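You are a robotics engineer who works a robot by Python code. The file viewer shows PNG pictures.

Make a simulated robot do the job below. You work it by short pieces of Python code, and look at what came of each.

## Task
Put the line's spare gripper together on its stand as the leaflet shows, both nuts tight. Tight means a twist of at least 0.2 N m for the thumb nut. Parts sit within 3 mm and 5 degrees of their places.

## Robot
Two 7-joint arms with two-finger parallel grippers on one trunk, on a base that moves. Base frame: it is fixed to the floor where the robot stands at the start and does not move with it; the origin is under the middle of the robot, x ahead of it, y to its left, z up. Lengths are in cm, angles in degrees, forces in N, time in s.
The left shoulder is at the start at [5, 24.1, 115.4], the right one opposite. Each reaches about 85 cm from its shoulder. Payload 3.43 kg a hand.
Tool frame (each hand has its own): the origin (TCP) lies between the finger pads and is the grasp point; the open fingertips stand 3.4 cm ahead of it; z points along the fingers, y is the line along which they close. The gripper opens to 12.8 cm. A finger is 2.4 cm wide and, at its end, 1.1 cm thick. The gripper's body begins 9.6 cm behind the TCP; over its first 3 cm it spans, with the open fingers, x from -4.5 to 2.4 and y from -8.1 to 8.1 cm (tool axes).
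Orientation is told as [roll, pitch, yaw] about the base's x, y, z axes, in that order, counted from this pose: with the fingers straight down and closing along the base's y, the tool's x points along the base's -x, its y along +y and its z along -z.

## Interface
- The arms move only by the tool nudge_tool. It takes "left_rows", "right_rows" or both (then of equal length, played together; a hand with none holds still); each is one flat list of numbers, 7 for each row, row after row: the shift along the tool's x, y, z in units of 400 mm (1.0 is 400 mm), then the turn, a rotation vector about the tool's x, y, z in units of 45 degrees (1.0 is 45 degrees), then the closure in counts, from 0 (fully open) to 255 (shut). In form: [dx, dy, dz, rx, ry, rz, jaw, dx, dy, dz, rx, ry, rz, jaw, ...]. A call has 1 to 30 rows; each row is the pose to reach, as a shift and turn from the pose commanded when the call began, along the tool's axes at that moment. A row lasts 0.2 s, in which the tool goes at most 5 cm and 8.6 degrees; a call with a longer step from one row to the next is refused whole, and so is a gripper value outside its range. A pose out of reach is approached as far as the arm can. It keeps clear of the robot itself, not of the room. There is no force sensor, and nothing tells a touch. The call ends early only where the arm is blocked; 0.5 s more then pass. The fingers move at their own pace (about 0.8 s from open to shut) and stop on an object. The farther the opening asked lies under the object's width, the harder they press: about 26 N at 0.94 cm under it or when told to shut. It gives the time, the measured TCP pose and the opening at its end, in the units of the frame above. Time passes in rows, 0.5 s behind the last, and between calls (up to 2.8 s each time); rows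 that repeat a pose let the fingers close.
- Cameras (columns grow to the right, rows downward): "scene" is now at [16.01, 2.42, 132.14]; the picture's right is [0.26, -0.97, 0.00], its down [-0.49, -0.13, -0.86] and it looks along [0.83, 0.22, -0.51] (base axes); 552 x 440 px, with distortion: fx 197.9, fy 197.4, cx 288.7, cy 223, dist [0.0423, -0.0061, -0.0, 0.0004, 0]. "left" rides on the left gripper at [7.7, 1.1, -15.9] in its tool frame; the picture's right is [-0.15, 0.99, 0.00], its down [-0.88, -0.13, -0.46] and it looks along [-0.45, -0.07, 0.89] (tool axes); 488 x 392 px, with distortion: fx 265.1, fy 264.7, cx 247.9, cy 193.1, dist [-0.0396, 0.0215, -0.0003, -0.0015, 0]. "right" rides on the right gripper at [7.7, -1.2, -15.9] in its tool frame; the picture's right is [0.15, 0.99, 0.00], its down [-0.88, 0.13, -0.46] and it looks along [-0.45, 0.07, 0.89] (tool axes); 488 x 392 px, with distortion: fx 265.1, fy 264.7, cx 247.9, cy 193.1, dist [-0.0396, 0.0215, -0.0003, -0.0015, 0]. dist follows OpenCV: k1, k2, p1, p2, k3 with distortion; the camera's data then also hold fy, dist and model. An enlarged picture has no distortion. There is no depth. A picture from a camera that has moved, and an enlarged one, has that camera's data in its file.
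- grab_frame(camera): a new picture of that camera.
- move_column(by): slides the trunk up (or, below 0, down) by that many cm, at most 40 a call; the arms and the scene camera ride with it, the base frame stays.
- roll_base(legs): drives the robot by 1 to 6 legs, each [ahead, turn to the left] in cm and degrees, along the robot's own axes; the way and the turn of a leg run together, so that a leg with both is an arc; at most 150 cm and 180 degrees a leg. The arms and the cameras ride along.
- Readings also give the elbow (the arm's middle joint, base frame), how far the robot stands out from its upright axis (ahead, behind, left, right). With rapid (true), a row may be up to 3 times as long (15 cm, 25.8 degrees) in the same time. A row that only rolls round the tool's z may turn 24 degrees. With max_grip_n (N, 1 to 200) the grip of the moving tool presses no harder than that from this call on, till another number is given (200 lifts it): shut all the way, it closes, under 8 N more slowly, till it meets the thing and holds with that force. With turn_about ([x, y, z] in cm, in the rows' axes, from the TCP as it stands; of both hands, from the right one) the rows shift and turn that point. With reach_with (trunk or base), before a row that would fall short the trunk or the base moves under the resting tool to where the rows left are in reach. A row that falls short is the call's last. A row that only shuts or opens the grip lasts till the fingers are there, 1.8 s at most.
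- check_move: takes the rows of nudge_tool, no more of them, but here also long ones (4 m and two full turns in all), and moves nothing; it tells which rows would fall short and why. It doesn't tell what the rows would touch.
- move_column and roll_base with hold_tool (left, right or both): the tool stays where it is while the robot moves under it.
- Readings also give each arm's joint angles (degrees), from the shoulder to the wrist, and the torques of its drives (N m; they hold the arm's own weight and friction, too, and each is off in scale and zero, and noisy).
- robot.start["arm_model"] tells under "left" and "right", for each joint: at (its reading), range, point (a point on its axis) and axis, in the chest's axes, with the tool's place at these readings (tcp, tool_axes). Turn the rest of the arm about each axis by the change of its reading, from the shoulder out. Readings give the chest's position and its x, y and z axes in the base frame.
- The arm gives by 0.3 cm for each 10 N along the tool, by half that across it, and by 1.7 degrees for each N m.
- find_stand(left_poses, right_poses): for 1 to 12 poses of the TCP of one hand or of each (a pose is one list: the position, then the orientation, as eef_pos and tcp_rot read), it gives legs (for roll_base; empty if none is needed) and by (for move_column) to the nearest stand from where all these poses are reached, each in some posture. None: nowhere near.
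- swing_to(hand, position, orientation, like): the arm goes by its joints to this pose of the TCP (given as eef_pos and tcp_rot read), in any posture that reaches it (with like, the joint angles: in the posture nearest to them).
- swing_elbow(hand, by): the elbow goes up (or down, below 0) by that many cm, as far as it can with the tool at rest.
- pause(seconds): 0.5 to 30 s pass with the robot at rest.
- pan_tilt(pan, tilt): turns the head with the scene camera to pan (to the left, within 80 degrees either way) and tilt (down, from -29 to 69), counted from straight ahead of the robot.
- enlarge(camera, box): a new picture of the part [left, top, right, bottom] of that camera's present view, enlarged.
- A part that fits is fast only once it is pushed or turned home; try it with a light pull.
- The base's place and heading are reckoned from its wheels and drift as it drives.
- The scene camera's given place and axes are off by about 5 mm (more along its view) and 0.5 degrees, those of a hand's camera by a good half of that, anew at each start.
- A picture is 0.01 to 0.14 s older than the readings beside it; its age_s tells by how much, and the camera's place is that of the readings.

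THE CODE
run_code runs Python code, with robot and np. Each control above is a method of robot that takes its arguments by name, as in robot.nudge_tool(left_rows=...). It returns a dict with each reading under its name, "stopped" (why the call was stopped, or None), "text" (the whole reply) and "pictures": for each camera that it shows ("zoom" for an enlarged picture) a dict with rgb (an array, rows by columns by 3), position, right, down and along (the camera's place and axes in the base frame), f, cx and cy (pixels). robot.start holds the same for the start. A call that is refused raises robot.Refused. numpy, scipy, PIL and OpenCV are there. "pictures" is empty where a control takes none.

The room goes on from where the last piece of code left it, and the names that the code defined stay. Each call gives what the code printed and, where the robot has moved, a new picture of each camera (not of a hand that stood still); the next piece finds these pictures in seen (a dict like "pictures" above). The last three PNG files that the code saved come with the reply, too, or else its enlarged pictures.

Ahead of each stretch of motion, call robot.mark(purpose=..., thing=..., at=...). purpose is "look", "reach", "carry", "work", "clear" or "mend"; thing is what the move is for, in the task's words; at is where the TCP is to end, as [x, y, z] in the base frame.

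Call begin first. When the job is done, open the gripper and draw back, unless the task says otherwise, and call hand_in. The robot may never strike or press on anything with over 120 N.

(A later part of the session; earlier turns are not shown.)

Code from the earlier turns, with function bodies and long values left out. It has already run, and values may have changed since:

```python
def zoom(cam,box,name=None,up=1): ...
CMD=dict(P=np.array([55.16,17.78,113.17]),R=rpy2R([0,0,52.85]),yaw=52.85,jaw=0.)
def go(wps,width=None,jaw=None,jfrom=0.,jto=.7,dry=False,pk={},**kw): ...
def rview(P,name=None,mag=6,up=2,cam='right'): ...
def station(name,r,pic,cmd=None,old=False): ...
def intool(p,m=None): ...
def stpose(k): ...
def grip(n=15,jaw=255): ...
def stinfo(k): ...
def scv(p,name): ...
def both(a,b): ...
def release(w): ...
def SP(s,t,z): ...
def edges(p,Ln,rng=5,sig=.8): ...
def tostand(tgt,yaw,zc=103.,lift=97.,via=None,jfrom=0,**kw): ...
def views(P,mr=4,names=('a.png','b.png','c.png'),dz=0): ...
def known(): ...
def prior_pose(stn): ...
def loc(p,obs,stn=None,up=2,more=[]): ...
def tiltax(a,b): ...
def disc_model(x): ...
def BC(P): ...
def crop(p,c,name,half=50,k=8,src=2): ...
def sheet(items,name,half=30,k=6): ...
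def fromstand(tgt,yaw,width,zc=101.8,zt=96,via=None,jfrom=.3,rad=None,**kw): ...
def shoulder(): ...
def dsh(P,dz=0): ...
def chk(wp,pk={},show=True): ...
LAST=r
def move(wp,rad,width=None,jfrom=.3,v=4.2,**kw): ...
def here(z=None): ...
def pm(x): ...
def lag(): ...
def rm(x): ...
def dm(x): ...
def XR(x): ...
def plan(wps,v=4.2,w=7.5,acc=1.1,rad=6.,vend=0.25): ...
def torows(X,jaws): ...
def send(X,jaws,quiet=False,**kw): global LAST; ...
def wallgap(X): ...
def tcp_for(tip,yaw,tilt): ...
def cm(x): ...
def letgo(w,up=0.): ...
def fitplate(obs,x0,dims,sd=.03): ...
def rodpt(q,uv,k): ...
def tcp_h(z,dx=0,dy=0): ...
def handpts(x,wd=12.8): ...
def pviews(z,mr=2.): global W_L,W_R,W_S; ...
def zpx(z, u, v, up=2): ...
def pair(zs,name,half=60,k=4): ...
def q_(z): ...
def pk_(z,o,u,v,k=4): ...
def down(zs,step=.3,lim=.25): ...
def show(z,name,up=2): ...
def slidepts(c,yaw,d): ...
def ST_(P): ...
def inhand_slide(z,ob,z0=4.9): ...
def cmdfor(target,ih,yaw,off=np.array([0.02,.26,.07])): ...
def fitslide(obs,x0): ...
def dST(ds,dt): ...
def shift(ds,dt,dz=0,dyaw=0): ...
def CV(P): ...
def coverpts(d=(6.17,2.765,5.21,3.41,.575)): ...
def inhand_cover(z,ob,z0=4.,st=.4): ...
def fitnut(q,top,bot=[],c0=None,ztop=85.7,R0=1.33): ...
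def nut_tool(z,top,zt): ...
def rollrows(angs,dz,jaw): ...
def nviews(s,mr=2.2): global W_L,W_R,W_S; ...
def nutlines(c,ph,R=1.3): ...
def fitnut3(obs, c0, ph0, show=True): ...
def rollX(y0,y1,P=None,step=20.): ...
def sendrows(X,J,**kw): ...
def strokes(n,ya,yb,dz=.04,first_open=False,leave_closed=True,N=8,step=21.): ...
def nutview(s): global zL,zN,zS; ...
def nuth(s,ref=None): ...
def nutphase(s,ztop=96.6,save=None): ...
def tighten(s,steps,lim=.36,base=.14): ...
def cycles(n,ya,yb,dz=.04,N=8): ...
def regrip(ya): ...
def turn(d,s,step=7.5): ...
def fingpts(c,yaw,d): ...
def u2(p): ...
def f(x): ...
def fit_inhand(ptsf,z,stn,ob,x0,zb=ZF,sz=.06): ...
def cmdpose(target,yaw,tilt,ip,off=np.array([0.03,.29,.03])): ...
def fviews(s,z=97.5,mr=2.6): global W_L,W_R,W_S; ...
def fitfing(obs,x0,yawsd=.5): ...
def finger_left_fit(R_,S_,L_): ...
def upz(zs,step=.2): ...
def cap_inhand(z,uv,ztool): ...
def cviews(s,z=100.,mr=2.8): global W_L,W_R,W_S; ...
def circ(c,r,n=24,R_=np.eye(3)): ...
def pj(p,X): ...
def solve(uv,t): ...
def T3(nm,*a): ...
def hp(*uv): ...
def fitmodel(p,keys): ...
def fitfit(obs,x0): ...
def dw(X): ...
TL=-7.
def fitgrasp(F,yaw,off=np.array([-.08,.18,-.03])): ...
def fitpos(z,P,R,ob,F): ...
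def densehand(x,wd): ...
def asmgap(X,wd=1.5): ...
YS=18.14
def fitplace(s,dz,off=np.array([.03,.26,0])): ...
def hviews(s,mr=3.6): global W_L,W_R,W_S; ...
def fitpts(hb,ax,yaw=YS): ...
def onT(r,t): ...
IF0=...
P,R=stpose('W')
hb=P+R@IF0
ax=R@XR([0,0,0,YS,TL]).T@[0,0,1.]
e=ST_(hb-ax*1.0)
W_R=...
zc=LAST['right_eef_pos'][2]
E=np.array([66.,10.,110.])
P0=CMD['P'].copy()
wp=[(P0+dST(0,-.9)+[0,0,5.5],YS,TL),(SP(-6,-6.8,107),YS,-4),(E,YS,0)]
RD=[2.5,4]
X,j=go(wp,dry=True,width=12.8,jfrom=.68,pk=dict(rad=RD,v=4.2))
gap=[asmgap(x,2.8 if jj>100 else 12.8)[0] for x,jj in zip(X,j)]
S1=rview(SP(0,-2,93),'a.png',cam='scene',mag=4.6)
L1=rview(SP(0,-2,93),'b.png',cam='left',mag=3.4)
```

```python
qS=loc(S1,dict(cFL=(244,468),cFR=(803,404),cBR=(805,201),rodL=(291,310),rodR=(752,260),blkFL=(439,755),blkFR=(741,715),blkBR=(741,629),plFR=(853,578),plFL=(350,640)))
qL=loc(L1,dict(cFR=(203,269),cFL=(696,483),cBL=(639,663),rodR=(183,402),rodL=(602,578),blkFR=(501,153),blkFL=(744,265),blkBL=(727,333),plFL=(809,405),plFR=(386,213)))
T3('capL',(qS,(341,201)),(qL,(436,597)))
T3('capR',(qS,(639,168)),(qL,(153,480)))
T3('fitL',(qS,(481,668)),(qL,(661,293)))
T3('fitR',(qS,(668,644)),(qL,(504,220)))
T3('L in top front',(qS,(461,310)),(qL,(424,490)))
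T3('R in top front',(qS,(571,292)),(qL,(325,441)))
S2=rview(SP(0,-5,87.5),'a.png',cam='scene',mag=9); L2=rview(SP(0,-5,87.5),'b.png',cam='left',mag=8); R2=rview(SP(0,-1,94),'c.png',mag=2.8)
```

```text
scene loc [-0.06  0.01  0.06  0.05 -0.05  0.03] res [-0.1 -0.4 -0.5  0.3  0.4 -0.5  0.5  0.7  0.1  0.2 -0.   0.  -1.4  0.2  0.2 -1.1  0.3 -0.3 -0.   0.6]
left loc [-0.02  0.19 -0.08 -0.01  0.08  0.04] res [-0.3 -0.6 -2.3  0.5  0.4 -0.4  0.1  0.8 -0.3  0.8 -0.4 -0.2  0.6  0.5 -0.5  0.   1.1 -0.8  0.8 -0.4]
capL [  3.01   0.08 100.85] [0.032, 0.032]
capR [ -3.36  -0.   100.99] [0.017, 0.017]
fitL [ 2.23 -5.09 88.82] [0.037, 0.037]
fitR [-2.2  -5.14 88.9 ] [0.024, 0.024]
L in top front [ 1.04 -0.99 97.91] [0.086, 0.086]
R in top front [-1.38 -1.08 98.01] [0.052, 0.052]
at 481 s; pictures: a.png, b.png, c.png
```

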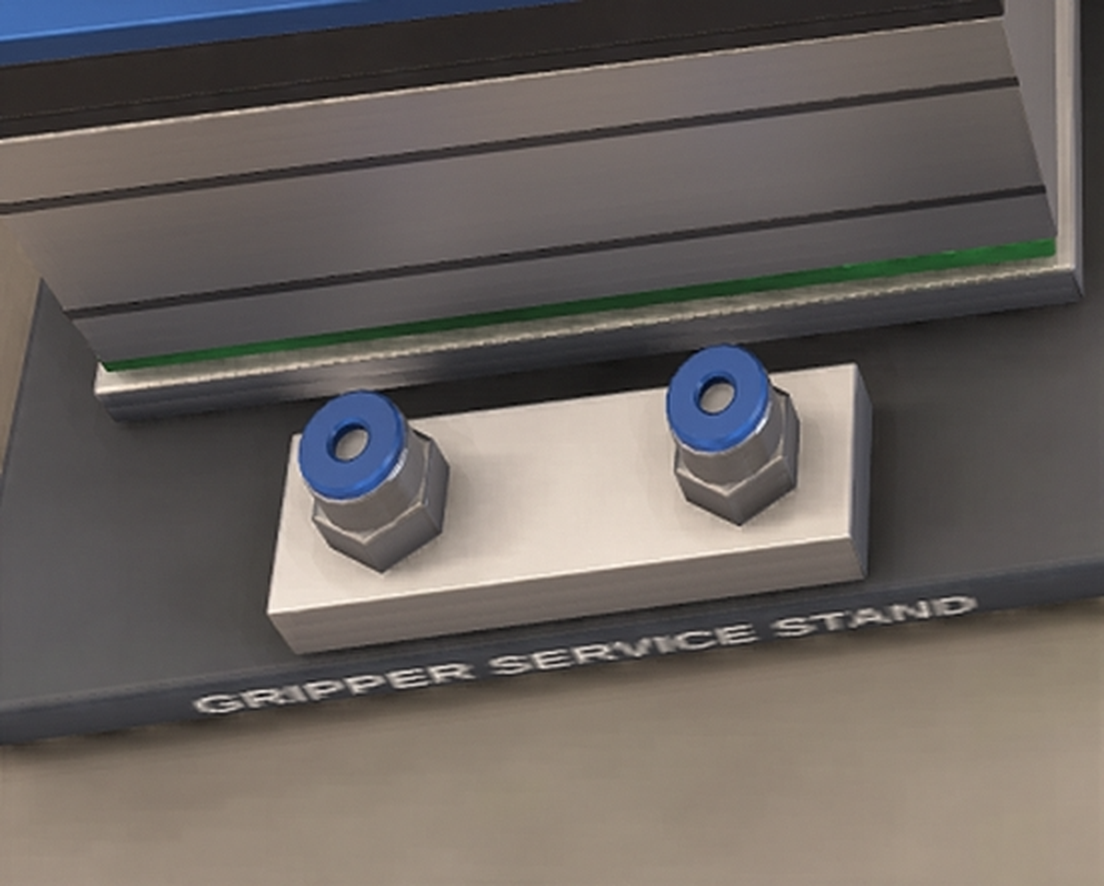

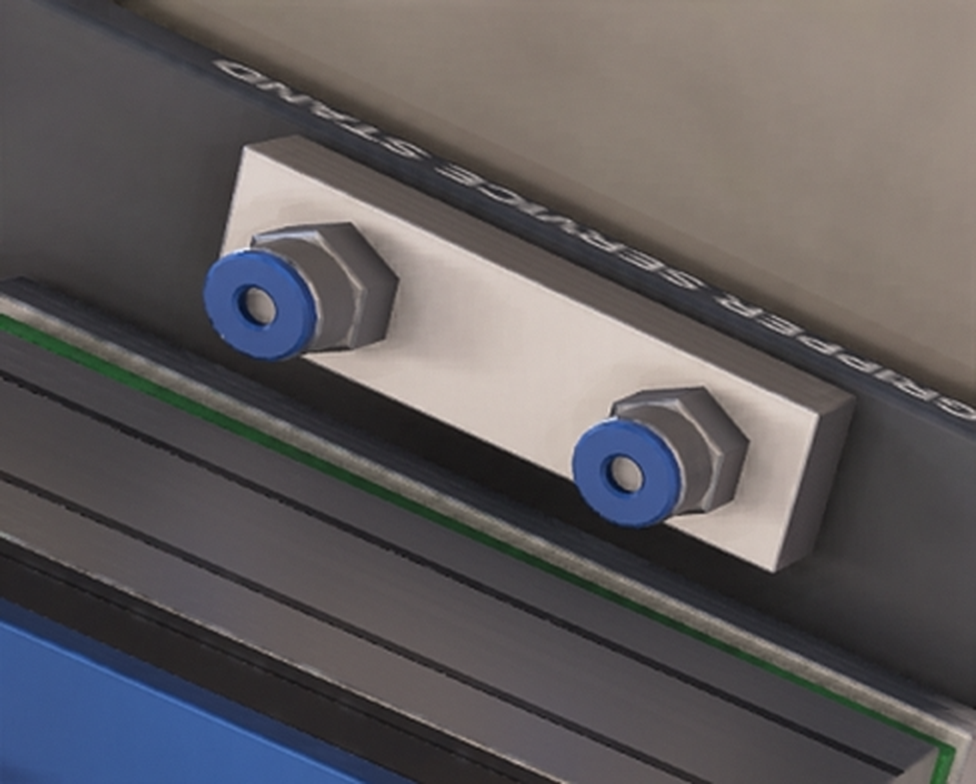

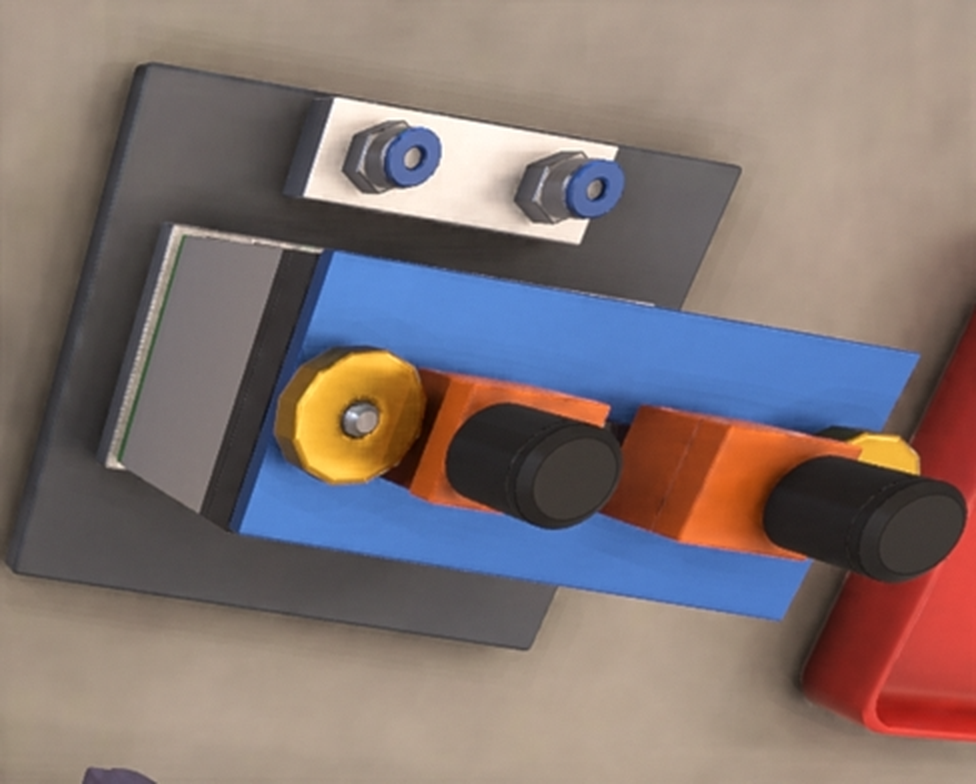

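```python
zoom('scene',[270,195,430,335],'a.png',2); zoom('right',[0,0,280,260],'b.png',2); print(LAST['right_gripper_width'],LAST['left_gripper_width'])
```

```text
12.71 12.83
at 481 s; pictures: a.png, b.png
```

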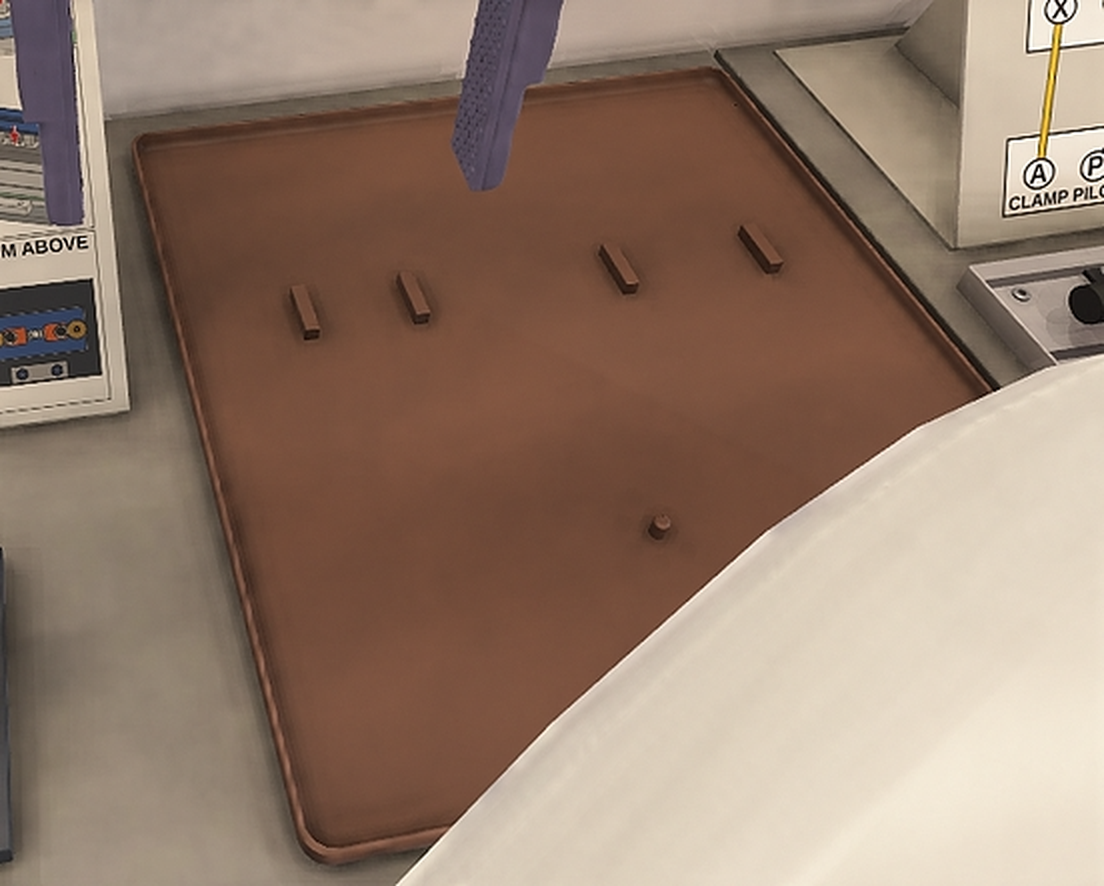

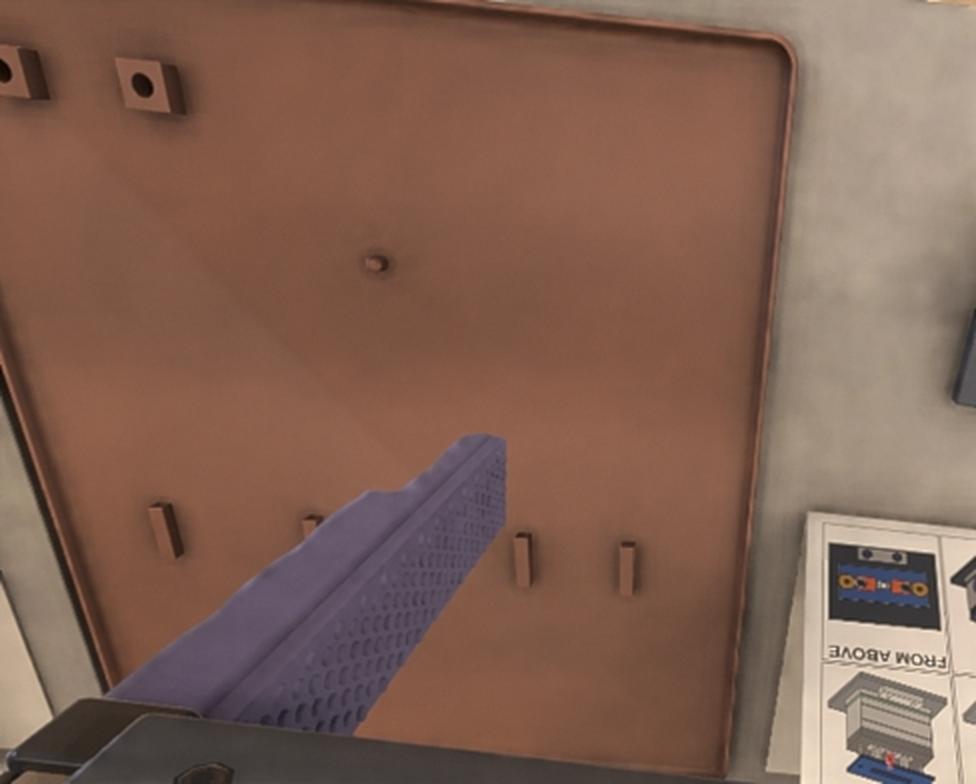

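Request:
hand_in()

```text
Handed in.
```

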